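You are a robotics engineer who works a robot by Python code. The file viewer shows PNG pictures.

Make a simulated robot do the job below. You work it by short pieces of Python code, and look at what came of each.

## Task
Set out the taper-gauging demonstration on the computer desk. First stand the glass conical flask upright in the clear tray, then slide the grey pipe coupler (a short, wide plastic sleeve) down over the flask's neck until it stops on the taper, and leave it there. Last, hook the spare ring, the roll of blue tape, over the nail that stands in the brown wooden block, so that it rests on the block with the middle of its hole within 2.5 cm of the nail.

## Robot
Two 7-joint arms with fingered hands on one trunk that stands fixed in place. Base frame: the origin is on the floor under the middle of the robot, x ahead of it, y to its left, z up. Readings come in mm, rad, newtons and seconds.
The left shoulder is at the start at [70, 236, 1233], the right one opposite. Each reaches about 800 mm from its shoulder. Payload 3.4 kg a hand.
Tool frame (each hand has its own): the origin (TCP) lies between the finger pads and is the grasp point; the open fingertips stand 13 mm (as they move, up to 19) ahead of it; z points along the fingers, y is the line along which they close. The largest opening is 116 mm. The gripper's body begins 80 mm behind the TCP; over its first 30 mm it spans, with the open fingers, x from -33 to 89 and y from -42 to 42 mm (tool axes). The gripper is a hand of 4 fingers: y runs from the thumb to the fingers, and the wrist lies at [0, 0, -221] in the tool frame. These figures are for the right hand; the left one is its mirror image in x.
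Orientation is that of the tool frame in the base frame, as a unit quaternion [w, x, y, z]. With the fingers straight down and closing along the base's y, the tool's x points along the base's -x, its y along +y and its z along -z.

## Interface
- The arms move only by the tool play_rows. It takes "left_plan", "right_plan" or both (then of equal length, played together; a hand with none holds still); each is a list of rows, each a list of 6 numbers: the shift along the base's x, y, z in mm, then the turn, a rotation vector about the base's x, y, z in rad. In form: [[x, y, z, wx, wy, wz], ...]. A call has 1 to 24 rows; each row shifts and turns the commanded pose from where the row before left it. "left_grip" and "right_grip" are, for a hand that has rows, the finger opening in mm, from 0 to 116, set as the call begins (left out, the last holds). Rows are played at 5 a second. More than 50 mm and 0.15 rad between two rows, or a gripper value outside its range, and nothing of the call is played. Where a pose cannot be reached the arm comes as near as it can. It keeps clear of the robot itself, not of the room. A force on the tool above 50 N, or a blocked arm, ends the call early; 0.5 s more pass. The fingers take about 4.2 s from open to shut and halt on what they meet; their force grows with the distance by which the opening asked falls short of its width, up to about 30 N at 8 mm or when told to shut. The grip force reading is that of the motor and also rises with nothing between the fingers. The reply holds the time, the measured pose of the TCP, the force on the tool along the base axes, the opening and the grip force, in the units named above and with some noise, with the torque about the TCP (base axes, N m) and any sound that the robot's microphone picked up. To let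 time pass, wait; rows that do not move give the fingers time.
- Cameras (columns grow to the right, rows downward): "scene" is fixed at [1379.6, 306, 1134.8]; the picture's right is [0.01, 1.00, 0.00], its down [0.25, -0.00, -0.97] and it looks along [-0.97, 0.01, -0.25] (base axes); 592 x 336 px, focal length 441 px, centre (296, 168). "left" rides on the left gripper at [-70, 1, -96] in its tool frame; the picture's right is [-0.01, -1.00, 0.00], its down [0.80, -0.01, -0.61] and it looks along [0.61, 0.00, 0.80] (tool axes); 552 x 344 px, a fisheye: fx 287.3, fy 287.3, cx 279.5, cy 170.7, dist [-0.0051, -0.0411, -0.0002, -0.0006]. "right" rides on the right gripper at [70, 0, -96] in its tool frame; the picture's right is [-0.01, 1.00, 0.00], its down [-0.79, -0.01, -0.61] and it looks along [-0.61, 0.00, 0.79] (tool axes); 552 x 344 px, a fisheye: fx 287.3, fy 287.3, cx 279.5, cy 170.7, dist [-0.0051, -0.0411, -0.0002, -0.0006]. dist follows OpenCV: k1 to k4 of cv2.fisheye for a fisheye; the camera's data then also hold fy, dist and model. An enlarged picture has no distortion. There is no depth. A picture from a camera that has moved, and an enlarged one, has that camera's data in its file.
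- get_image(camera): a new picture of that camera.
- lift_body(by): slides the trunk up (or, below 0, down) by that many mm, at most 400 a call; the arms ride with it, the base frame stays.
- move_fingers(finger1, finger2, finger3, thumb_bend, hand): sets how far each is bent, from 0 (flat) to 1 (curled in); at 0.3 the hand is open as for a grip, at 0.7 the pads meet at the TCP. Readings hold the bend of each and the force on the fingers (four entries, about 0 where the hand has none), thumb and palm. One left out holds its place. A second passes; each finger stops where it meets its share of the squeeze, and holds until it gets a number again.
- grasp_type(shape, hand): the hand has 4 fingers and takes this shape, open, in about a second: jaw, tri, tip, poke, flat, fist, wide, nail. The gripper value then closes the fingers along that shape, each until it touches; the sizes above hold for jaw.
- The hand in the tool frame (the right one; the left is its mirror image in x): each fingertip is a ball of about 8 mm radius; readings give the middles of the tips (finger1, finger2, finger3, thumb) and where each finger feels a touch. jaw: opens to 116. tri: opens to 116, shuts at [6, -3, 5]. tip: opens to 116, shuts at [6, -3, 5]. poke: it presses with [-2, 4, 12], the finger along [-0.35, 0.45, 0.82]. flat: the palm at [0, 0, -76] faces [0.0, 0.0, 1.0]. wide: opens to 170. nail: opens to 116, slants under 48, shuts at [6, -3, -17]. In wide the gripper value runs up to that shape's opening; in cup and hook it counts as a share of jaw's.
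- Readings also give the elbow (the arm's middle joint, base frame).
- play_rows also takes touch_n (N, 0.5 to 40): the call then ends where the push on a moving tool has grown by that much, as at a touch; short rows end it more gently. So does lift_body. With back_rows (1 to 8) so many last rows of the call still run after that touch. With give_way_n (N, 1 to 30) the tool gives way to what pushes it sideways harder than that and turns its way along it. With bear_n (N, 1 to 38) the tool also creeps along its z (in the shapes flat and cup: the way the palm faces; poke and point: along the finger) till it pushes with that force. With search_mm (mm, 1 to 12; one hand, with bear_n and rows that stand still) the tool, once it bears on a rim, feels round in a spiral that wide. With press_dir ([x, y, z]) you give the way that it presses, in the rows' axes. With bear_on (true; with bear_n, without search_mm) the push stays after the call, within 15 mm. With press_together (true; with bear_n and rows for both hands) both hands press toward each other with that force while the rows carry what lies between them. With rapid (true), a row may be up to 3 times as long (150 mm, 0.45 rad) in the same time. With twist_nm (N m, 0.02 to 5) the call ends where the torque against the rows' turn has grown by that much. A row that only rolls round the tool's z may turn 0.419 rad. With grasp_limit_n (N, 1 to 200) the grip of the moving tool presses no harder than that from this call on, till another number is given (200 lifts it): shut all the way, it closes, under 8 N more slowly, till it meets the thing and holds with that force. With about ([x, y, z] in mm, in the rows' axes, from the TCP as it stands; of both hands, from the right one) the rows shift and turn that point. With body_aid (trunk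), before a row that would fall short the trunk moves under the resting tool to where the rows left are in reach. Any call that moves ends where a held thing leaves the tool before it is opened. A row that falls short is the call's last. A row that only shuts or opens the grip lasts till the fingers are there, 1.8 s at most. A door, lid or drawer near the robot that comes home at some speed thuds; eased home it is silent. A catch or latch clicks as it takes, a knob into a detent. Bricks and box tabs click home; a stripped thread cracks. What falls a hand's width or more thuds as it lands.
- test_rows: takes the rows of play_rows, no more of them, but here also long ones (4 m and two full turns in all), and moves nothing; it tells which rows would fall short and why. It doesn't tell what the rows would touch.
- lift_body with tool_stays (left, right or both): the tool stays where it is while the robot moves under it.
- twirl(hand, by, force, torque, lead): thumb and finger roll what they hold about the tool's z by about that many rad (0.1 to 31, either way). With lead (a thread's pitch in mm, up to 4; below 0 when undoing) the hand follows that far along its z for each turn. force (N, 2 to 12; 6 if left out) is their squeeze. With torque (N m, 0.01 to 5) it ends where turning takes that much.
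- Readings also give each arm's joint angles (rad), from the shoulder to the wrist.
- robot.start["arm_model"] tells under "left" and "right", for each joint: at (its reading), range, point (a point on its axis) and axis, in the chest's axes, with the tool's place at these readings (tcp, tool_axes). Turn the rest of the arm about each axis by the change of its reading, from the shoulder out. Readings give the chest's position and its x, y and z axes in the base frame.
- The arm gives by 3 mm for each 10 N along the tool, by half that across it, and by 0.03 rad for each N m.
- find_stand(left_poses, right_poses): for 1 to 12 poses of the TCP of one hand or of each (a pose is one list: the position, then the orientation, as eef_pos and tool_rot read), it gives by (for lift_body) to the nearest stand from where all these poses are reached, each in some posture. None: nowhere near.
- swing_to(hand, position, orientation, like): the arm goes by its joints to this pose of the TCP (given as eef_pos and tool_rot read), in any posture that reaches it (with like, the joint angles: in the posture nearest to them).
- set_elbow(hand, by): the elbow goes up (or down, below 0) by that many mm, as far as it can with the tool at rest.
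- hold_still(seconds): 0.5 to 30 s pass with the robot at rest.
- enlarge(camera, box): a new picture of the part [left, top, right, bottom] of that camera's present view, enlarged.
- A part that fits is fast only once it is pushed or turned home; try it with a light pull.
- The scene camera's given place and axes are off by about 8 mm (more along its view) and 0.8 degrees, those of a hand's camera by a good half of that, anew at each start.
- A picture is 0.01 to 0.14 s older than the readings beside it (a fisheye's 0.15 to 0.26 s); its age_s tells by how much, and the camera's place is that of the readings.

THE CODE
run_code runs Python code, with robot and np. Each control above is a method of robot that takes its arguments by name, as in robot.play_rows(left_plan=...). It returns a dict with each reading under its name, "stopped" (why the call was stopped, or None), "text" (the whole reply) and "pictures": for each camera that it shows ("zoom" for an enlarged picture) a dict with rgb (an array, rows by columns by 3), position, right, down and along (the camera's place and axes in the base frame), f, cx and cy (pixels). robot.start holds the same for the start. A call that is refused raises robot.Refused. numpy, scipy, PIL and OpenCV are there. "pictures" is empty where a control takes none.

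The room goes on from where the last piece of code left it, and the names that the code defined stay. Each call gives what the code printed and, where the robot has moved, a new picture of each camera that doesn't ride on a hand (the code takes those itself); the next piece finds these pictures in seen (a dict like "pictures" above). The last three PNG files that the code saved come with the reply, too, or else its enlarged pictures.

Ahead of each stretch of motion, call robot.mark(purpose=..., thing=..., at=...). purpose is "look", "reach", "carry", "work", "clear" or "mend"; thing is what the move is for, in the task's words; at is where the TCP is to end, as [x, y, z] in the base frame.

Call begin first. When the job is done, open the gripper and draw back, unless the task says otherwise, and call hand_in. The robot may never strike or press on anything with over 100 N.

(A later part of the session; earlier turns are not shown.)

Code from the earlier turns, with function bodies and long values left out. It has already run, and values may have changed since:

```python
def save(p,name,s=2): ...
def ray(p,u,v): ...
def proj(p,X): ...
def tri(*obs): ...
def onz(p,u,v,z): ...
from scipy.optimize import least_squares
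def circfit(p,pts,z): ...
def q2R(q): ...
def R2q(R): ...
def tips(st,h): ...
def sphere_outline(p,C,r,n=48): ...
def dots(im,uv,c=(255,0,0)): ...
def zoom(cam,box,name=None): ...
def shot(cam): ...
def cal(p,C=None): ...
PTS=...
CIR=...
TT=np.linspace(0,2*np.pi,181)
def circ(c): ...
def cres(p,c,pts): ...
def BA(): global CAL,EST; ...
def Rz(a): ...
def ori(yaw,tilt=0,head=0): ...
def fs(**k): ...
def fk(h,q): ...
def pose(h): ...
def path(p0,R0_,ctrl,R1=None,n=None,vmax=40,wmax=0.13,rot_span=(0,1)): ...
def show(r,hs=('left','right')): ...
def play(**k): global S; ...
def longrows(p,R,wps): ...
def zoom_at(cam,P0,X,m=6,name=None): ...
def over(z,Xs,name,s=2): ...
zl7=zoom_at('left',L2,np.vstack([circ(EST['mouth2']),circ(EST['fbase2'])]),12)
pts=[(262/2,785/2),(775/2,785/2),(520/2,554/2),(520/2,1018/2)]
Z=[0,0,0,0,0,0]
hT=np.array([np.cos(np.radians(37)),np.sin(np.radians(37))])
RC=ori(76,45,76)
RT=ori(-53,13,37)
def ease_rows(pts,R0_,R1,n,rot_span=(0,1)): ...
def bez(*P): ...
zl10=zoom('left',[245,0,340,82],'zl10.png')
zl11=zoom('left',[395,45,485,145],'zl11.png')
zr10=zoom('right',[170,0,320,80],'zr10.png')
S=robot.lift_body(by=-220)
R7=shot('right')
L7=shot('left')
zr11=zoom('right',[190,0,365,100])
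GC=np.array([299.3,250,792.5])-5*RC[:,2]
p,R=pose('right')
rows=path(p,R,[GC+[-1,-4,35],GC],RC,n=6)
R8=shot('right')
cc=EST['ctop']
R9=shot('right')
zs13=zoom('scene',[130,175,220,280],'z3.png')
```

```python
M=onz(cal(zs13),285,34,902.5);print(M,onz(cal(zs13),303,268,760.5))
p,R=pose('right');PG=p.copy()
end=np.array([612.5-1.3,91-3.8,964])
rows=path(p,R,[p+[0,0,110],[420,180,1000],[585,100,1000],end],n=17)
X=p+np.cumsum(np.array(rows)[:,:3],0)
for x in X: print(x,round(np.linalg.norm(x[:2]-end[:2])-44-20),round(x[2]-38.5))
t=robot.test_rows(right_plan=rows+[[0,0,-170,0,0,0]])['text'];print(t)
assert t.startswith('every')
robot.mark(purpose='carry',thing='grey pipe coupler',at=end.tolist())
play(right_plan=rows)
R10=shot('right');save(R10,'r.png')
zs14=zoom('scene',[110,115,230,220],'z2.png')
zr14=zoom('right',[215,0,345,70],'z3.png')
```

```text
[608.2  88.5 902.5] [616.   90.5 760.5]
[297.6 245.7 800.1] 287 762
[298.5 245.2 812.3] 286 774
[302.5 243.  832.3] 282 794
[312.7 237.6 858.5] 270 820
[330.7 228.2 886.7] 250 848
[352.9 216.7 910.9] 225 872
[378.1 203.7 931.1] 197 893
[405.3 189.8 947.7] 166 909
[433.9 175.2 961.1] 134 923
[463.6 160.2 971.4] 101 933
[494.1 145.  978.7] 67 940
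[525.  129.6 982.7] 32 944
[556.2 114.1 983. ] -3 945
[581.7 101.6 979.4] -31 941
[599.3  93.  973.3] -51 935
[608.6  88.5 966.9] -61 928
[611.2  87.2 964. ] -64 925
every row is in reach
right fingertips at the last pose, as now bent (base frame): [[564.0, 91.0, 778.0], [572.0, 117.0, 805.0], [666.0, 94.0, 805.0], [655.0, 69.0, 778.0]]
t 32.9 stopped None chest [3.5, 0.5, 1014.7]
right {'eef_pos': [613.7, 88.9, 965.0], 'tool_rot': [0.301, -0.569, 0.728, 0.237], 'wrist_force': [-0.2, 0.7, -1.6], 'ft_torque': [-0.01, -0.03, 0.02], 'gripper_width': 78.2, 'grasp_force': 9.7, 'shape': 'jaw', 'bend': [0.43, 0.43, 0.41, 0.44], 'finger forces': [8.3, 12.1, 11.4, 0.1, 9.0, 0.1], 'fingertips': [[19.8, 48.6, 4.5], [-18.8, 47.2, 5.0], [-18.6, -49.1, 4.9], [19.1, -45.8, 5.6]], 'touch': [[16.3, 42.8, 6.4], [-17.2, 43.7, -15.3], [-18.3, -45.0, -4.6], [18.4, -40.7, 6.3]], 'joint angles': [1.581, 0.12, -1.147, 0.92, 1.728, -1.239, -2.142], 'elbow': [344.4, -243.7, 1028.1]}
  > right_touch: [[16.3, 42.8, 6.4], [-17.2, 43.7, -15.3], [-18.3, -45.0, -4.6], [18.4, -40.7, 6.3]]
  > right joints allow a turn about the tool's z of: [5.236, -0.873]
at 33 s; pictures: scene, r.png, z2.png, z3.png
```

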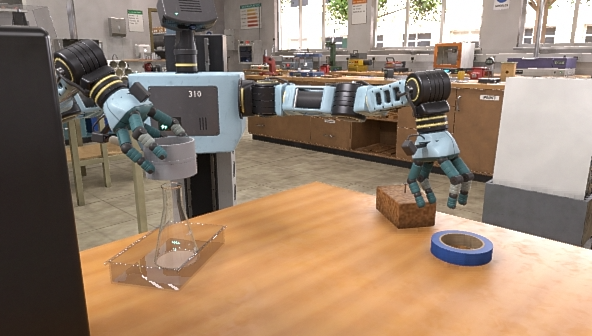

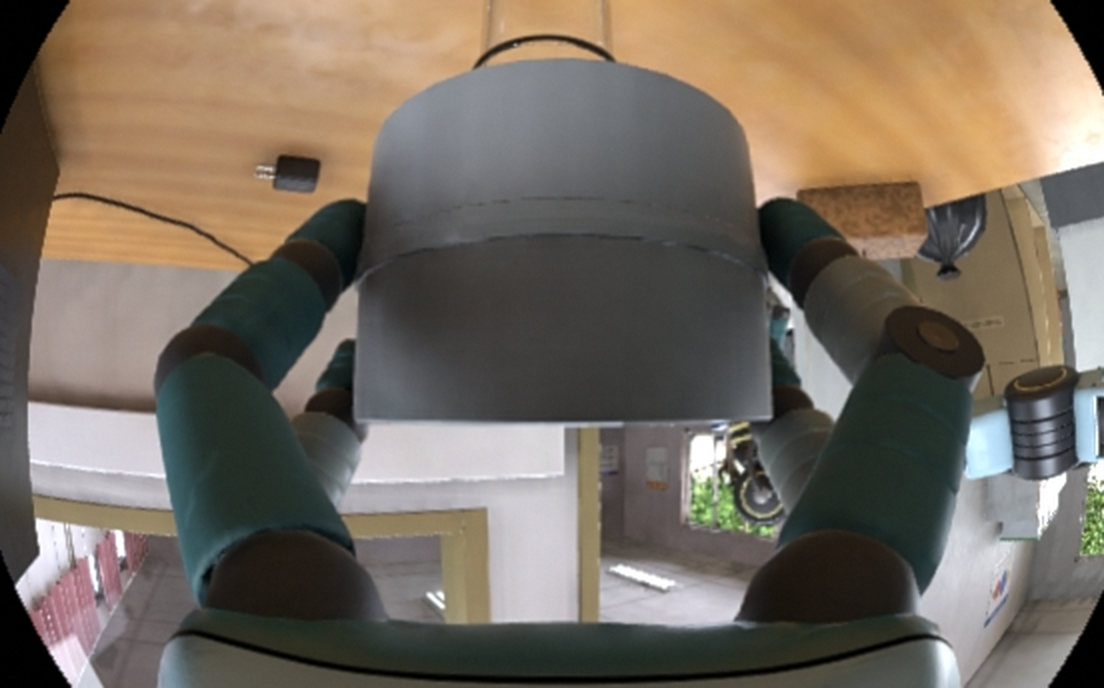

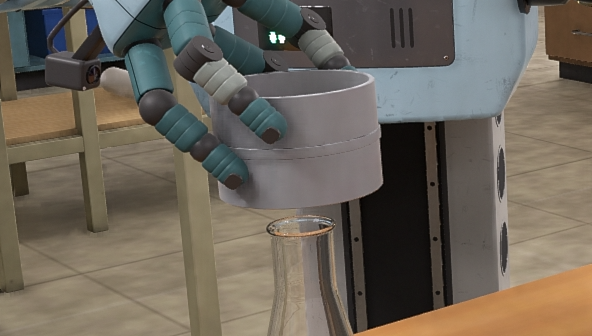

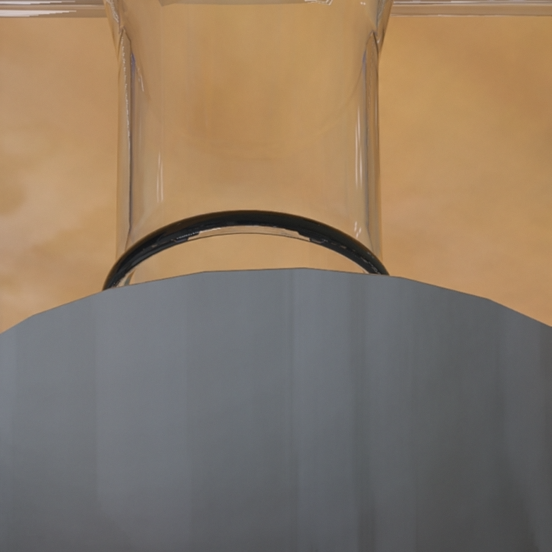

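```python
def vplane(p,a,b):
    """vertical plane that bisects two silhouette rays; returns origin xy, dir xy, half angle"""
    o,d1=ray(cal(p),*a);_,d2=ray(cal(p),*b)
    d1=d1[:2]/np.linalg.norm(d1[:2]);d2=d2[:2]/np.linalg.norm(d2[:2]);d=d1+d2;d/=np.linalg.norm(d)
    return o[:2],d,np.arccos(d1@d2)/2
def axis2(A,B):
    t=np.linalg.solve(np.stack([A[1],-B[1]],1),B[0]-A[0]);return A[0]+t[0]*A[1],np.array([t[0]*np.sin(A[2]),t[1]*np.sin(B[2])])
fa=axis2(vplane(zr14,(117,150),(381,150)),vplane(zs14,(266,228),(335,224)))
ca=axis2(vplane(R10,(371/2,165/2),(753/2,165/2)),vplane(zs14,(218,193),(383,183)))
ct=axis2(vplane(R10,(355/2,410/2),(773/2,410/2)),vplane(zs14,(210,92),(375,82)))
print(fa,ca,ct)
```

```text
(array([619.3,  91.5]), array([17.4, 18.7])) (array([615.7,  92.8]), array([44.3, 44.6])) (array([615.5,  92.6]), array([44.4, 43.9]))
at 33 s; pictures: none, as the robot has not moved
```

```python
p,R=pose('right'); e=np.r_[p[:2]+fa[0]-ca[0],835]
robot.mark(purpose='carry',thing='grey pipe coupler',at=[e[0],e[1],804])
play(right_plan=path(p,R,[e+[0,0,80],e],n=8))
R11=shot('right');save(R11,'r.png')
zs15=zoom('scene',[105,170,235,295],'z2.png')
```

```text
t 35.1 stopped None chest [3.5, 0.4, 1014.5]
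right {'eef_pos': [614.9, 86.9, 832.4], 'tool_rot': [0.301, -0.569, 0.728, 0.237], 'wrist_force': [-1.0, 0.6, 0.0], 'ft_torque': [-0.01, -0.01, 0.01], 'gripper_width': 78.2, 'grasp_force': 10.4, 'shape': 'jaw', 'bend': [0.43, 0.43, 0.41, 0.44], 'finger forces': [8.2, 12.0, 11.4, 0.0, 9.2, 0.1], 'fingertips': [[19.8, 48.6, 4.5], [-18.8, 47.2, 5.0], [-18.6, -49.1, 4.9], [19.1, -45.8, 5.6]], 'touch': [[16.3, 44.0, 7.4], [-16.9, 43.8, -15.1], [-17.9, -45.0, -5.5], [18.1, -40.8, 6.3]], 'joint angles': [1.342, 0.176, -1.225, 1.012, 1.662, -1.04, -2.222], 'elbow': [340.6, -255.9, 963.5]}
  > right_touch: [[16.3, 44.0, 7.4], [-16.9, 43.8, -15.1], [-17.9, -45.0, -5.5], [18.1, -40.8, 6.3]]
  > right joints allow a turn about the tool's z of: [5.236, -0.698]
at 35 s; pictures: scene, r.png, z2.png
```

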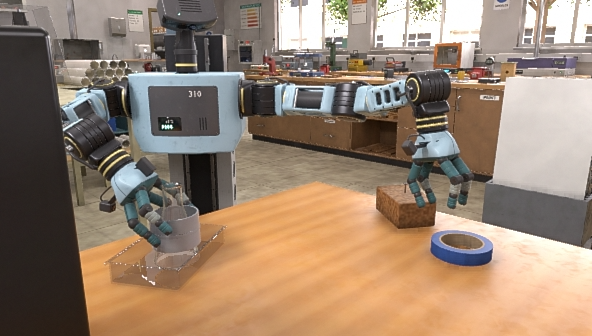

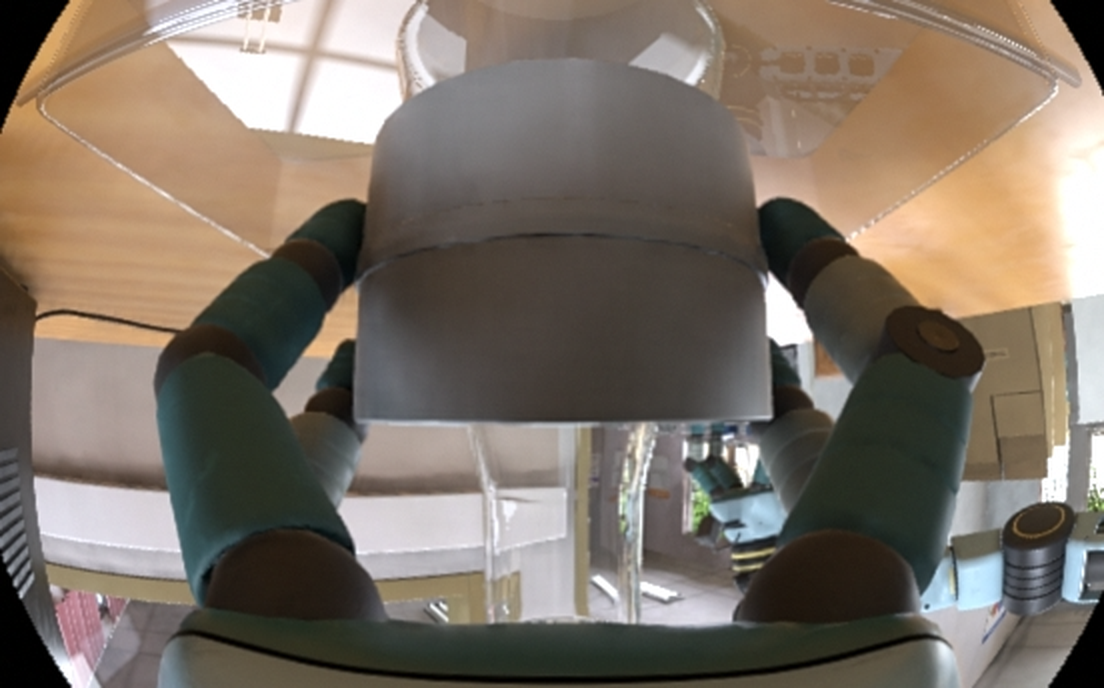

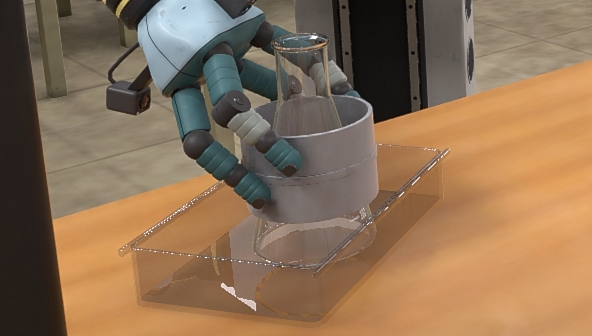

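```python
robot.mark(purpose='carry',thing='grey pipe coupler',at=[615,87,803])
play(right_plan=[[0,0,-4,0,0,0]]*4+[[0,0,-2,0,0,0]]*12,touch_n=2.5)
R12=shot('right');save(R12,'r.png')
zs16=zoom('scene',[115,175,225,285],'z2.png')
```

```text
t 37.5 stopped stopped in row 9 (right hand): the force on the tool changed by as much as was asked; the commanded pose now lies on the row's line, as far along as the tool got chest [3.3, 0.4, 1014.5]
right {'eef_pos': [616.6, 88.7, 812.1], 'tool_rot': [0.3, -0.57, 0.728, 0.236], 'wrist_force': [-0.3, 0.4, 1.0], 'ft_torque': [0.0, 0.01, 0.06], 'gripper_width': 78.2, 'grasp_force': 9.9, 'shape': 'jaw', 'bend': [0.43, 0.43, 0.41, 0.44], 'finger forces': [8.3, 12.2, 11.3, 0.1, 9.1, 0.0], 'fingertips': [[19.8, 48.6, 4.5], [-18.8, 47.2, 5.0], [-18.6, -49.1, 4.9], [19.1, -45.8, 5.6]], 'touch': [[17.0, 42.3, 7.5], [-16.8, 43.7, -15.3], [-17.3, -44.8, -5.0], [17.7, -41.5, 6.1]], 'joint angles': [1.307, 0.168, -1.225, 0.991, 1.651, -1.019, -2.251], 'elbow': [338.1, -253.3, 950.4]}
  > right_touch: [[17.0, 42.3, 7.5], [-16.8, 43.7, -15.3], [-17.3, -44.8, -5.0], [17.7, -41.5, 6.1]]
  > right joints allow a turn about the tool's z of: [5.236, -0.698]
  > stopped in row 9 (right hand): the force on the tool changed by as much as was asked; the commanded pose now lies on the row's line, as far along as the tool got
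at 38 s; pictures: scene, r.png, z2.png
```

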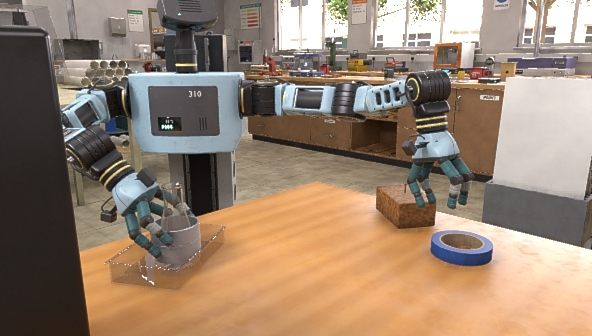

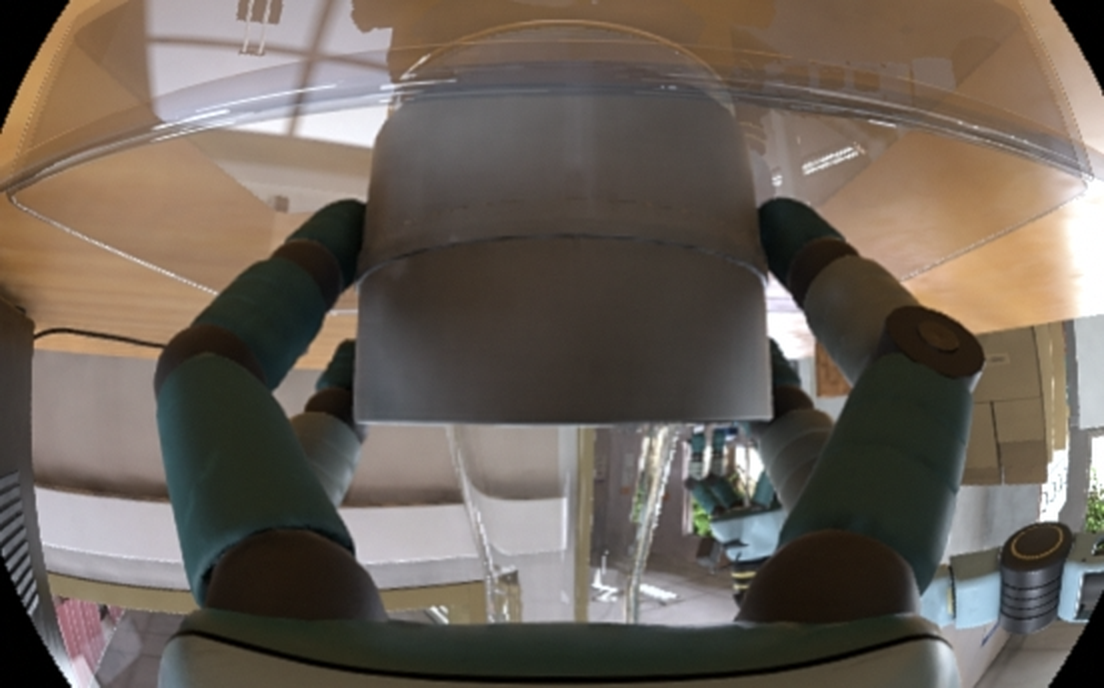

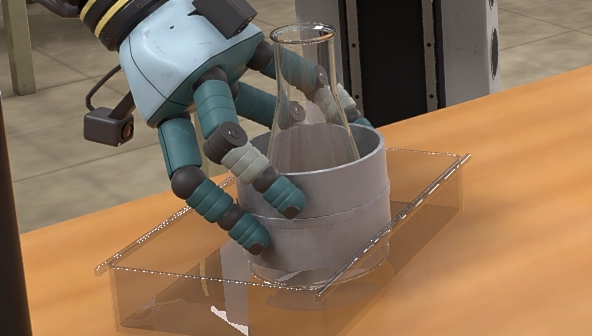

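```python
robot.mark(purpose='work',thing='grey pipe coupler',at=[615,87.5,806])
play(right_plan=[[-1.5,-1.0,-1,0,0,0]]+[[0,0,-1.5,0,0,0]]*8,touch_n=3.5)
R13=shot('right');save(R13,'r.png')
zs17=zoom('scene',[115,175,225,285],'z2.png')
```

```text
t 38.8 stopped stopped in row 4 (right hand): the force on the tool changed by as much as was asked; the commanded pose now lies on the row's line, as far along as the tool got chest [3.3, 0.4, 1014.4]
right {'eef_pos': [615.0, 88.2, 812.4], 'tool_rot': [0.302, -0.569, 0.728, 0.236], 'wrist_force': [0.3, 0.8, 1.0], 'ft_torque': [0.0, -0.01, 0.02], 'gripper_width': 78.2, 'grasp_force': 9.1, 'shape': 'jaw', 'bend': [0.43, 0.43, 0.41, 0.44], 'finger forces': [8.3, 11.7, 11.2, 0.1, 9.0, 0.0], 'fingertips': [[19.8, 48.6, 4.5], [-18.8, 47.2, 5.0], [-19.2, -49.7, 4.9], [19.1, -45.8, 5.6]], 'touch': [[16.7, 43.6, 6.9], [-17.4, 43.7, -14.8], [-18.1, -45.1, -4.6], [17.8, -40.7, 6.2]], 'joint angles': [1.304, 0.173, -1.223, 1.002, 1.646, -1.018, -2.246], 'elbow': [338.2, -254.6, 951.0]}
  > right_touch: [[16.7, 43.6, 6.9], [-17.4, 43.7, -14.8], [-18.1, -45.1, -4.6], [17.8, -40.7, 6.2]]
  > right joints allow a turn about the tool's z of: [5.236, -0.698]
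  > stopped in row 4 (right hand): the force on the tool changed by as much as was asked; the commanded pose now lies on the row's line, as far along as the tool got
at 39 s; pictures: scene, r.png, z2.png
```

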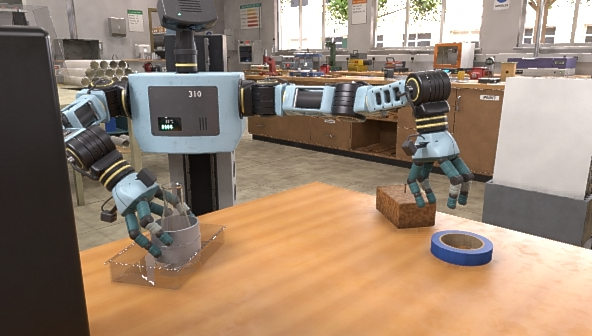

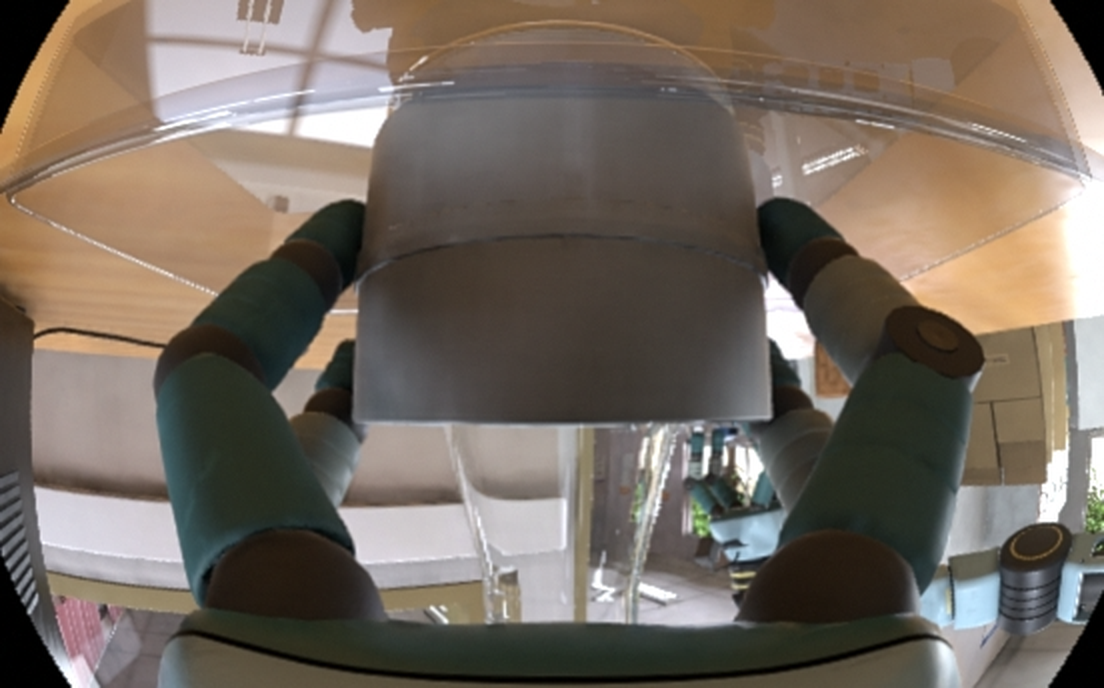

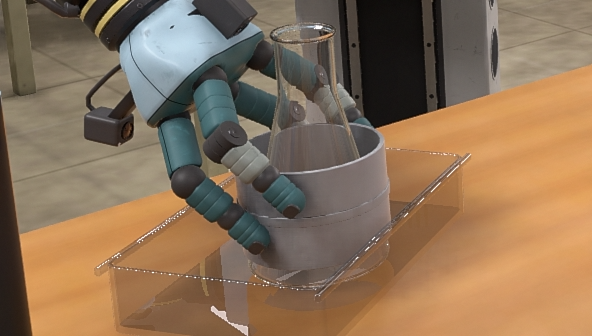

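```python
p,R=pose('right'); e=p-150*RC[:,2]+[-25,0,0]
robot.mark(purpose='clear',thing='grey pipe coupler',at=e.tolist())
play(right_plan=[Z],right_grip=108)
assert S['right_gripper_width']>103
p,R=pose('right')
rows=path(p,R,[p-110*RC[:,2],e],n=8)
t=robot.test_rows(right_plan=rows)['text'];print(t);assert t.startswith('every')
play(right_plan=rows)
zs18=zoom('scene',[115,175,225,285],'z2.png')
L8=shot('left')
zl12=zoom('left',[155,5,320,165]);over(zl12,[circ(EST['tapein'])[::4],circ([*EST['tapein'][:3],55.5])[::4]],'z.png')
zs19=zoom('scene',[400,175,500,272]);T=tips(S,'left')
over(zs19,[circ(EST['tapein'])[::4],circ([*EST['tapein'][:2],757,55.5])[::4],np.vstack([sphere_outline_pts for sphere_outline_pts in [t+8*np.stack([0*TT,np.cos(TT),np.sin(TT)],1)[::12] for t in T]])],'z3.png')
```

```text
t 40.1 stopped None chest [3.4, 0.4, 1014.5]
right {'eef_pos': [615.0, 88.2, 812.3], 'tool_rot': [0.302, -0.569, 0.728, 0.236], 'wrist_force': [-0.2, -0.8, -0.6], 'mean force': [0.05, -0.08, 0.18], 'ft_torque': [0.02, 0.02, 0.02], 'gripper_width': 109.2, 'grasp_force': 0.1, 'shape': 'jaw', 'bend': [0.33, 0.33, 0.33, 0.32], 'finger forces': [0.0, 0.1, 0.0, 0.0, 0.0, 0.1], 'fingertips': [[18.6, 61.5, 4.2], [-19.0, 61.7, 5.1], [-19.0, -62.2, 5.2], [18.4, -62.2, 4.6]], 'joint angles': [1.304, 0.173, -1.223, 1.002, 1.646, -1.018, -2.246], 'elbow': [338.2, -254.6, 951.0]}
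  > left_mean force: [0.07, 0.08, -0.07]
  > right_mean force: [0.05, -0.08, 0.18]
  > right joints allow a turn about the tool's z of: [5.236, -0.698]
every row is in reach
right fingertips at the last pose, as now bent (base frame): [[502.0, -10.0, 902.0], [508.0, 16.0, 929.0], [629.0, -14.0, 929.0], [622.0, -40.0, 902.0]]
t 42.3 stopped None chest [3.3, 2.1, 1014.6]
right {'eef_pos': [565.7, -16.0, 919.0], 'tool_rot': [0.302, -0.569, 0.728, 0.236], 'wrist_force': [0.3, 0.3, -1.0], 'ft_torque': [0.0, 0.0, 0.0], 'gripper_width': 108.8, 'grasp_force': 0.0, 'shape': 'jaw', 'bend': [0.33, 0.33, 0.33, 0.32], 'finger forces': [0.1, 0.0, 0.0, 0.1, 0.0, 0.0], 'fingertips': [[18.6, 61.5, 4.2], [-19.0, 61.7, 5.1], [-19.0, -62.2, 5.2], [18.4, -62.2, 4.6]], 'joint angles': [1.384, 0.578, -1.112, 1.487, 1.735, -1.203, -2.065], 'elbow': [312.4, -366.5, 980.5]}
  > right joints allow a turn about the tool's z of: [5.585, -0.873]
at 42 s; pictures: scene, z2.png, z.png, z3.png
```

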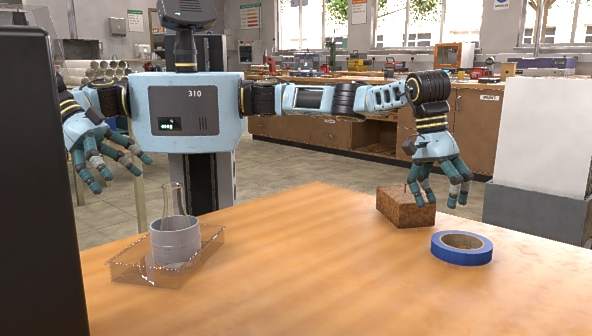

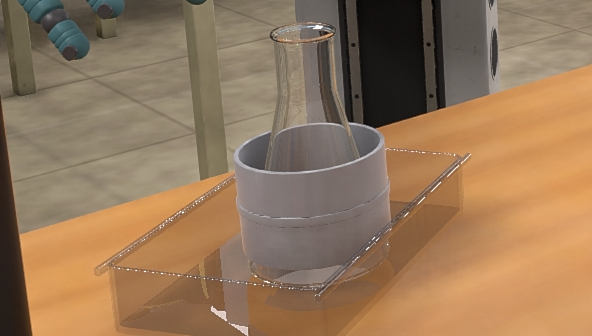

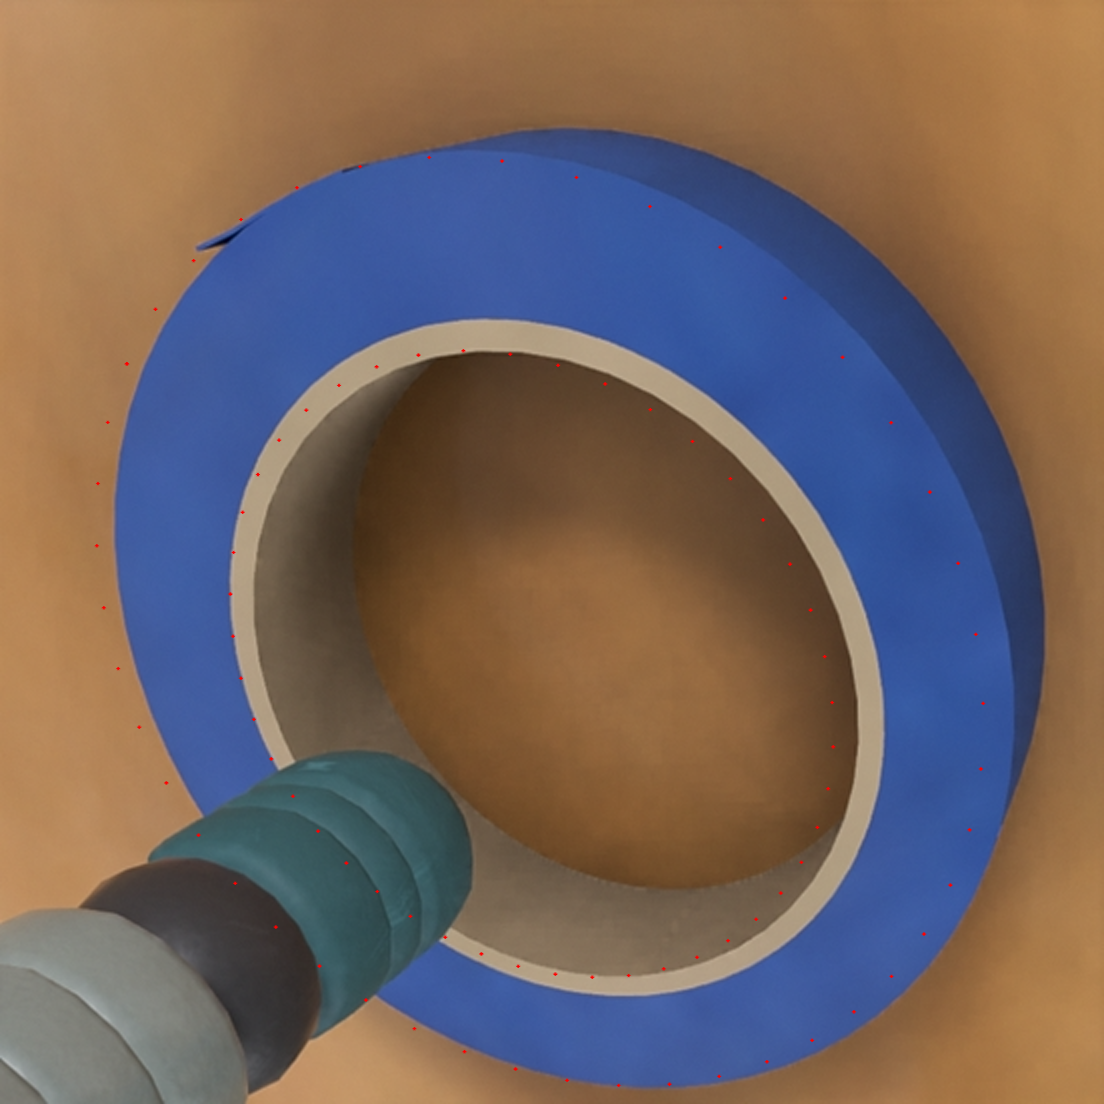

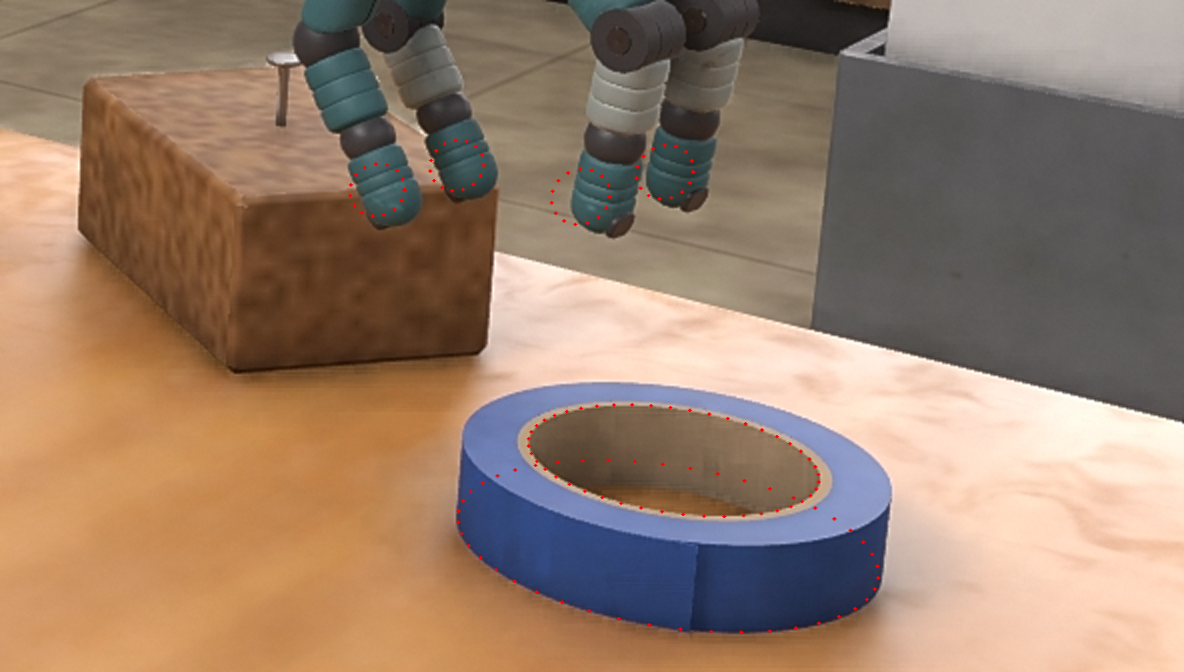

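```python
pin=[(253/2,600/2),(858/2,725/2),(497/2,351/2),(612/2,976/2),(735/2,457/2),(790/2,900/2)]
s=least_squares(lambda c:cres(cal(zl12),[*c,38.1],pin),EST['tapein'][:3]);print(s.x,s.fun);TCc=s.x
so=least_squares(lambda c:cres(cal(zl12),[*TCc,c[0]],[(114/2,530/2),(1014/2,730/2),(650/2,1088/2),(460/2,151/2)]),[55]);print(so.x,so.fun)
sb=least_squares(lambda c:cres(cal(zl12),[*TCc[:2],c[0],38.1],[(353/2,560/2),(680/2,889/2)]),[757]);print(sb.x,sb.fun)
p,R=pose('left');print(p,zl12['position'],L8['position'])
GTt=np.r_[TCc[:2]-42*hT,TCc[2]-9.5]-4.7*RT[:,2];print(GTt)
assert np.linalg.norm(TCc-EST['tapein'][:3])<6
rows=path(p,R,[GTt+[0,0,45],GTt+[0,0,22]],RT,n=5)
t=robot.test_rows(left_plan=rows+[[0,0,-25,0,0,0]])['text'];print(t);assert t.startswith('every')
robot.mark(purpose='reach',thing='roll of blue tape',at=GTt.tolist())
play(left_plan=rows,left_grip=42)
L9=shot('left')
zl13=zoom('left',[110,0,400,260]);over(zl13,[circ([*TCc,38.1])[::4],circ([*TCc,so.x[0]])[::4]],'z.png')
zs20=zoom('scene',[400,195,500,272]);T=tips(S,'left');print(T)
over(zs20,[circ([*TCc,38.1])[::4],np.vstack([t+8*np.stack([0*TT,np.cos(TT),np.sin(TT)],1)[::12] for t in T])],'z3.png')
```

```text
[592.6 634.2 780.8] [ 0.2  1.1 -0.4  0.5 -0.  -1.4]
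[56.2] [ 0.2  1.1  0.2 -1. ]
[755.8] [ 0. -0.]
[553.  599.8 854.8] [579.1 534.  947.3] [579.1 534.  947.3]
[558.2 608.3 775.9]
every row is in reach
left fingertips at the last pose, as now bent (base frame): [[597.0, 615.0, 777.0], [575.0, 645.0, 776.0], [522.0, 605.0, 761.0], [545.0, 575.0, 761.0]]
t 43.8 stopped None chest [3.2, 2.1, 1014.6]
left {'eef_pos': [558.9, 609.7, 797.3], 'tool_rot': [0.051, 0.444, 0.889, 0.099], 'wrist_force': [1.3, 0.1, -0.2], 'ft_torque': [0.03, 0.05, 0.05], 'gripper_width': 41.1, 'grasp_force': 0.1, 'shape': 'jaw', 'bend': [0.56, 0.56, 0.56, 0.56], 'finger forces': [0.1, 0.1, 0.0, 0.0, 0.0, 0.1], 'fingertips': [[-18.4, 29.0, 3.8], [18.8, 29.2, 4.6], [19.7, -28.8, 3.8], [-19.3, -29.2, 4.5]], 'joint angles': [1.417, 1.004, -1.218, 0.689, -1.861, 1.431, -2.833], 'elbow': [239.4, 452.3, 998.4]}
  > left joints allow a turn about the tool's z of: [0.175, -5.76]
[[593.2 612.5 800.1]
 [571.2 642.4 799.2]
 [525.3 609.1 787.2]
 [548.5 577.7 786.5]]
at 44 s; pictures: scene, z.png, z3.png
```

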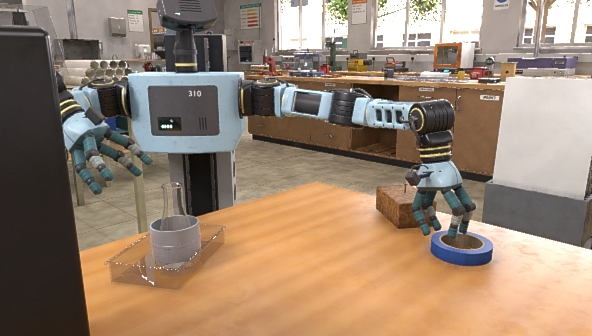

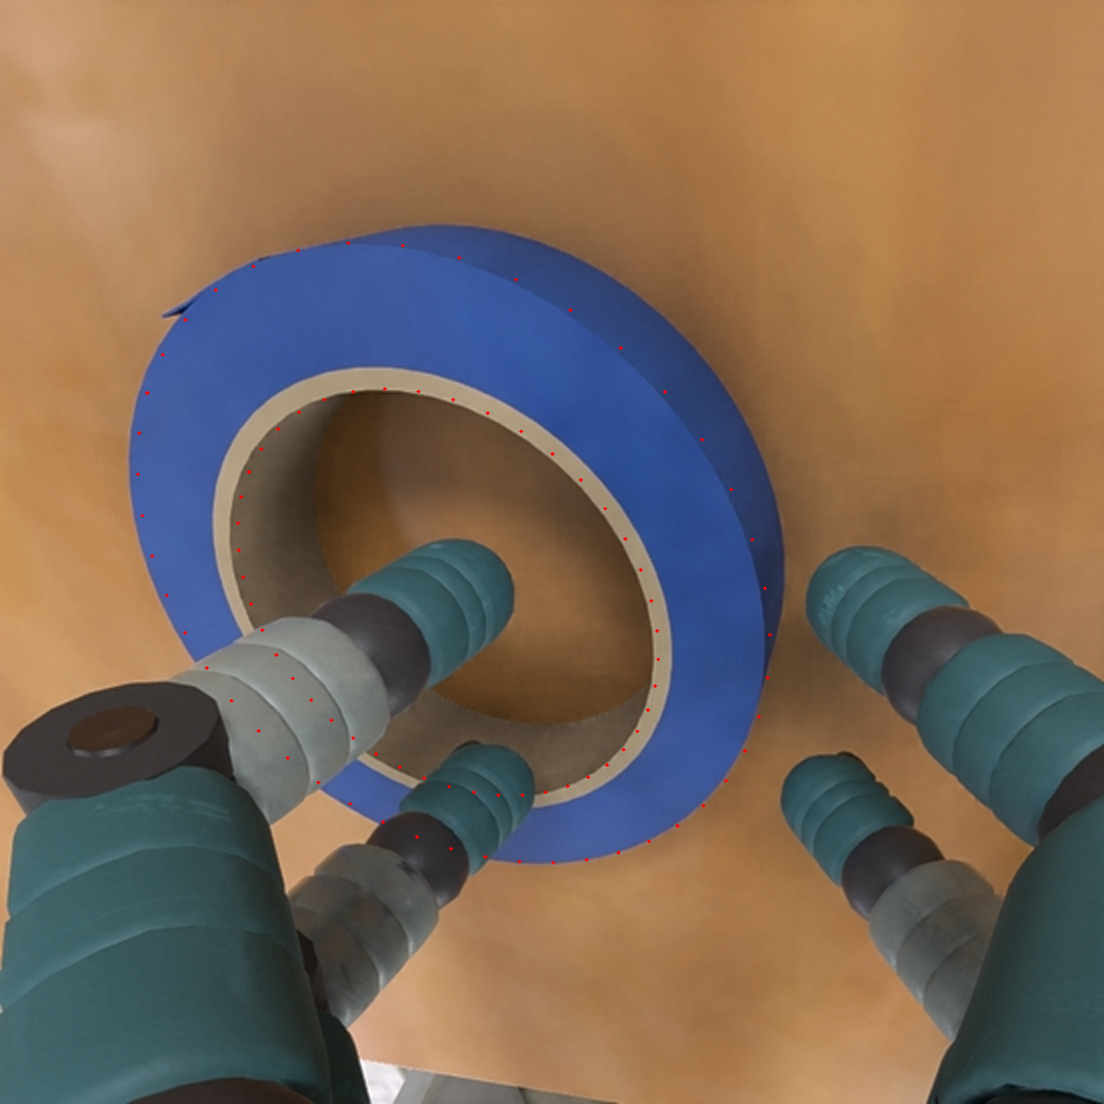

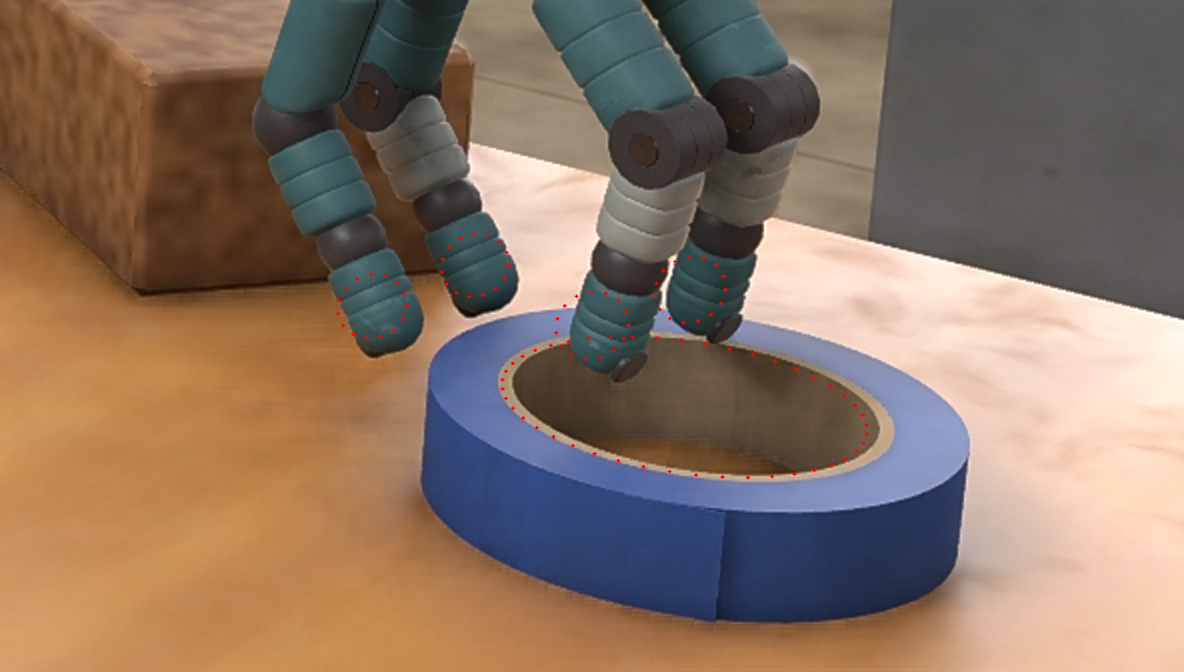

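```python
robot.mark(purpose='reach',thing='roll of blue tape',at=[559,610,778])
play(left_plan=[[0.1,0.1,-5,0,0,0]]*3+[[0,0,-4,0,0,0]],touch_n=3)
if S['left_eef_pos'][2]<781.5:
    play(left_plan=[Z],left_grip=0,grasp_limit_n=12)
zl14=zoom('left',[110,0,400,260],'z.png')
zs21=zoom('scene',[400,195,500,272],'z3.png');print(tips(S,'left'))
```

```text
t 45.5 stopped stopped in row 4 (left hand): the force on the tool changed by as much as was asked; the commanded pose now lies on the row's line, as far along as the tool got chest [3.3, 2.0, 1014.6]
left {'eef_pos': [558.9, 610.0, 779.5], 'tool_rot': [0.051, 0.443, 0.89, 0.098], 'wrist_force': [-0.6, -0.5, 0.8], 'ft_torque': [0.01, 0.02, 0.0], 'gripper_width': 41.6, 'grasp_force': 0.1, 'shape': 'jaw', 'bend': [0.56, 0.56, 0.56, 0.56], 'finger forces': [0.0, 0.0, 0.1, 0.0, 1.1, 0.0], 'fingertips': [[-18.4, 29.0, 3.8], [18.8, 29.2, 4.6], [19.7, -28.8, 3.8], [-17.9, -29.1, 5.2]], 'touch': [None, None, None, [-22.8, -30.6, 13.8]], 'joint angles': [1.379, 1.002, -1.218, 0.686, -1.848, 1.395, -2.831], 'elbow': [238.9, 450.7, 992.2]}
  > left_touch: [-, -, -, [-22.8, -30.6, 13.8]]
  > left joints allow a turn about the tool's z of: [0.175, -5.76]
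  > stopped in row 4 (left hand): the force on the tool changed by as much as was asked; the commanded pose now lies on the row's line, as far along as the tool got
t 47.5 stopped None chest [3.5, 2.2, 1014.6]
left {'eef_pos': [558.8, 609.3, 779.9], 'tool_rot': [0.05, 0.444, 0.889, 0.099], 'wrist_force': [-0.9, -0.1, -0.2], 'mean force': [-0.03, 0.22, 0.25], 'ft_torque': [-0.01, 0.02, -0.02], 'gripper_width': 19.3, 'grasp_force': 11.9, 'shape': 'jaw', 'bend': [0.66, 0.65, 0.65, 0.64], 'finger forces': [10.1, 9.7, 9.7, 0.0, 9.6, 0.0], 'fingertips': [[-18.5, 15.6, 3.9], [18.6, 14.9, 4.2], [18.9, -15.4, 4.0], [-19.0, -15.0, 4.8]], 'touch': [[-21.1, 10.1, 2.8], [22.2, 11.5, 3.0], [17.9, -11.6, 4.8], [-17.0, -10.3, 4.4]], 'joint angles': [1.379, 1.004, -1.218, 0.689, -1.848, 1.395, -2.829], 'elbow': [238.5, 451.3, 994.5]}
  > left_mean force: [-0.03, 0.22, 0.25]
  > left_touch: [[-21.1, 10.1, 2.8], [22.2, 11.5, 3.0], [17.9, -11.6, 4.8], [-17.0, -10.3, 4.4]]
  > right_mean force: [0.06, 0.01, 0.11]
  > left joints allow a turn about the tool's z of: [0.175, -5.76]
[[582.8 604.2 779.6]
 [560.  633.5 779.1]
 [536.1 615.9 772.6]
 [559.4 586.  771.9]]
at 48 s; pictures: scene, z.png, z3.png
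```

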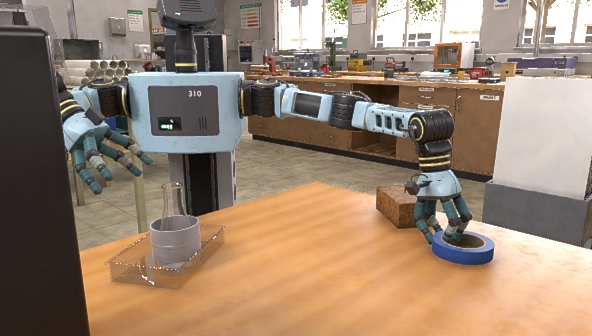

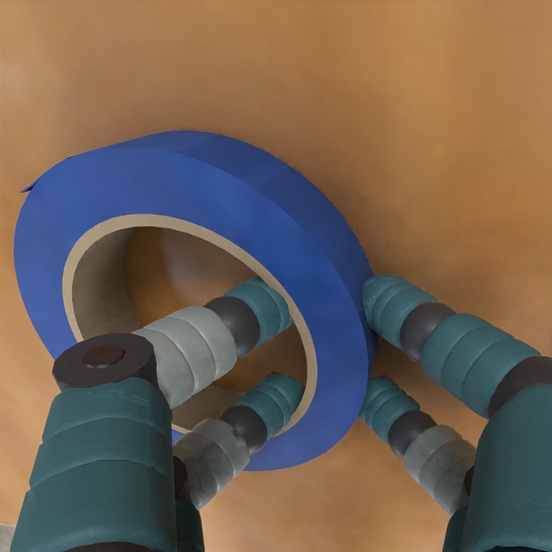

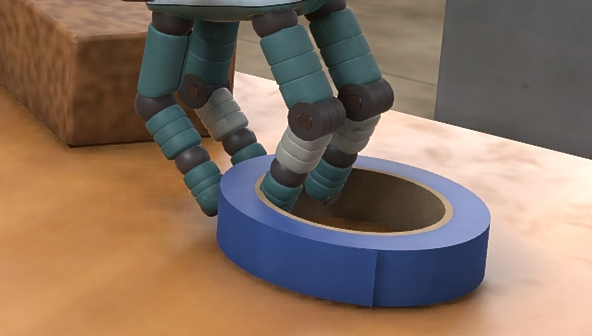

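```python
p,R=pose('left');PT=p.copy()
end=np.array([393.3-34.5,574.5-25.7,882])
rows=path(p,R,[p+[-8,-5,75],[500,590,905],[380,555,912],end],n=12)
X=p+np.cumsum(np.array(rows)[:,:3],0);print(X)
t=robot.test_rows(left_plan=rows+[[0,0,-50,0,0,0]])['text'];print(t);assert t.startswith('every')
robot.mark(purpose='carry',thing='roll of blue tape',at=[end[0],end[1],838])
play(left_plan=rows)
L10=shot('left')
zl15=zoom('left',[110,0,400,260]);over(zl15,[[EST['nail'],EST['nailfoot']]],'z.png')
zs22=zoom('scene',[355,140,455,235]);over(zs22,[[EST['nail'],EST['nailfoot']]],'z3.png')
```

```text
[[558.2 608.9 784.9]
 [555.4 607.7 799.7]
 [547.1 604.6 823.2]
 [530.9 599.4 848.1]
 [509.1 592.8 867.9]
 [483.7 585.3 882.4]
 [456.2 577.2 891.9]
 [427.6 568.9 897. ]
 [398.6 560.4 897.4]
 [374.9 553.5 892.7]
 [362.1 549.8 885.6]
 [358.8 548.8 882. ]]
every row is in reach
left fingertips at the last pose, as now bent (base frame): [[383.0, 543.0, 832.0], [361.0, 574.0, 833.0], [336.0, 555.0, 825.0], [360.0, 526.0, 826.0]]
t 51.1 stopped None chest [2.1, 0.8, 1014.0]
left {'eef_pos': [358.4, 551.1, 881.7], 'tool_rot': [0.051, 0.444, 0.889, 0.1], 'wrist_force': [-0.1, 0.6, -0.5], 'ft_torque': [-0.02, 0.07, -0.03], 'gripper_width': 18.9, 'grasp_force': 12.0, 'shape': 'jaw', 'bend': [0.66, 0.65, 0.65, 0.64], 'finger forces': [9.8, 9.9, 10.0, 0.0, 9.5, 0.0], 'fingertips': [[-18.5, 15.6, 3.9], [18.6, 14.9, 4.2], [18.9, -15.4, 4.0], [-19.0, -15.0, 4.8]], 'touch': [[-20.9, 10.1, 3.7], [22.4, 11.5, 2.9], [18.0, -10.2, 5.4], [-16.5, -9.8, 4.6]], 'joint angles': [1.405, 1.866, -1.182, 1.895, -1.593, 1.597, -2.461], 'elbow': [19.4, 505.3, 1035.2]}
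  > left_touch: [[-20.9, 10.1, 3.7], [22.4, 11.5, 2.9], [18.0, -10.2, 5.4], [-16.5, -9.8, 4.6]]
  > left joints allow a turn about the tool's z of: [0.524, -5.411]
at 51 s; pictures: scene, z.png, z3.png
```

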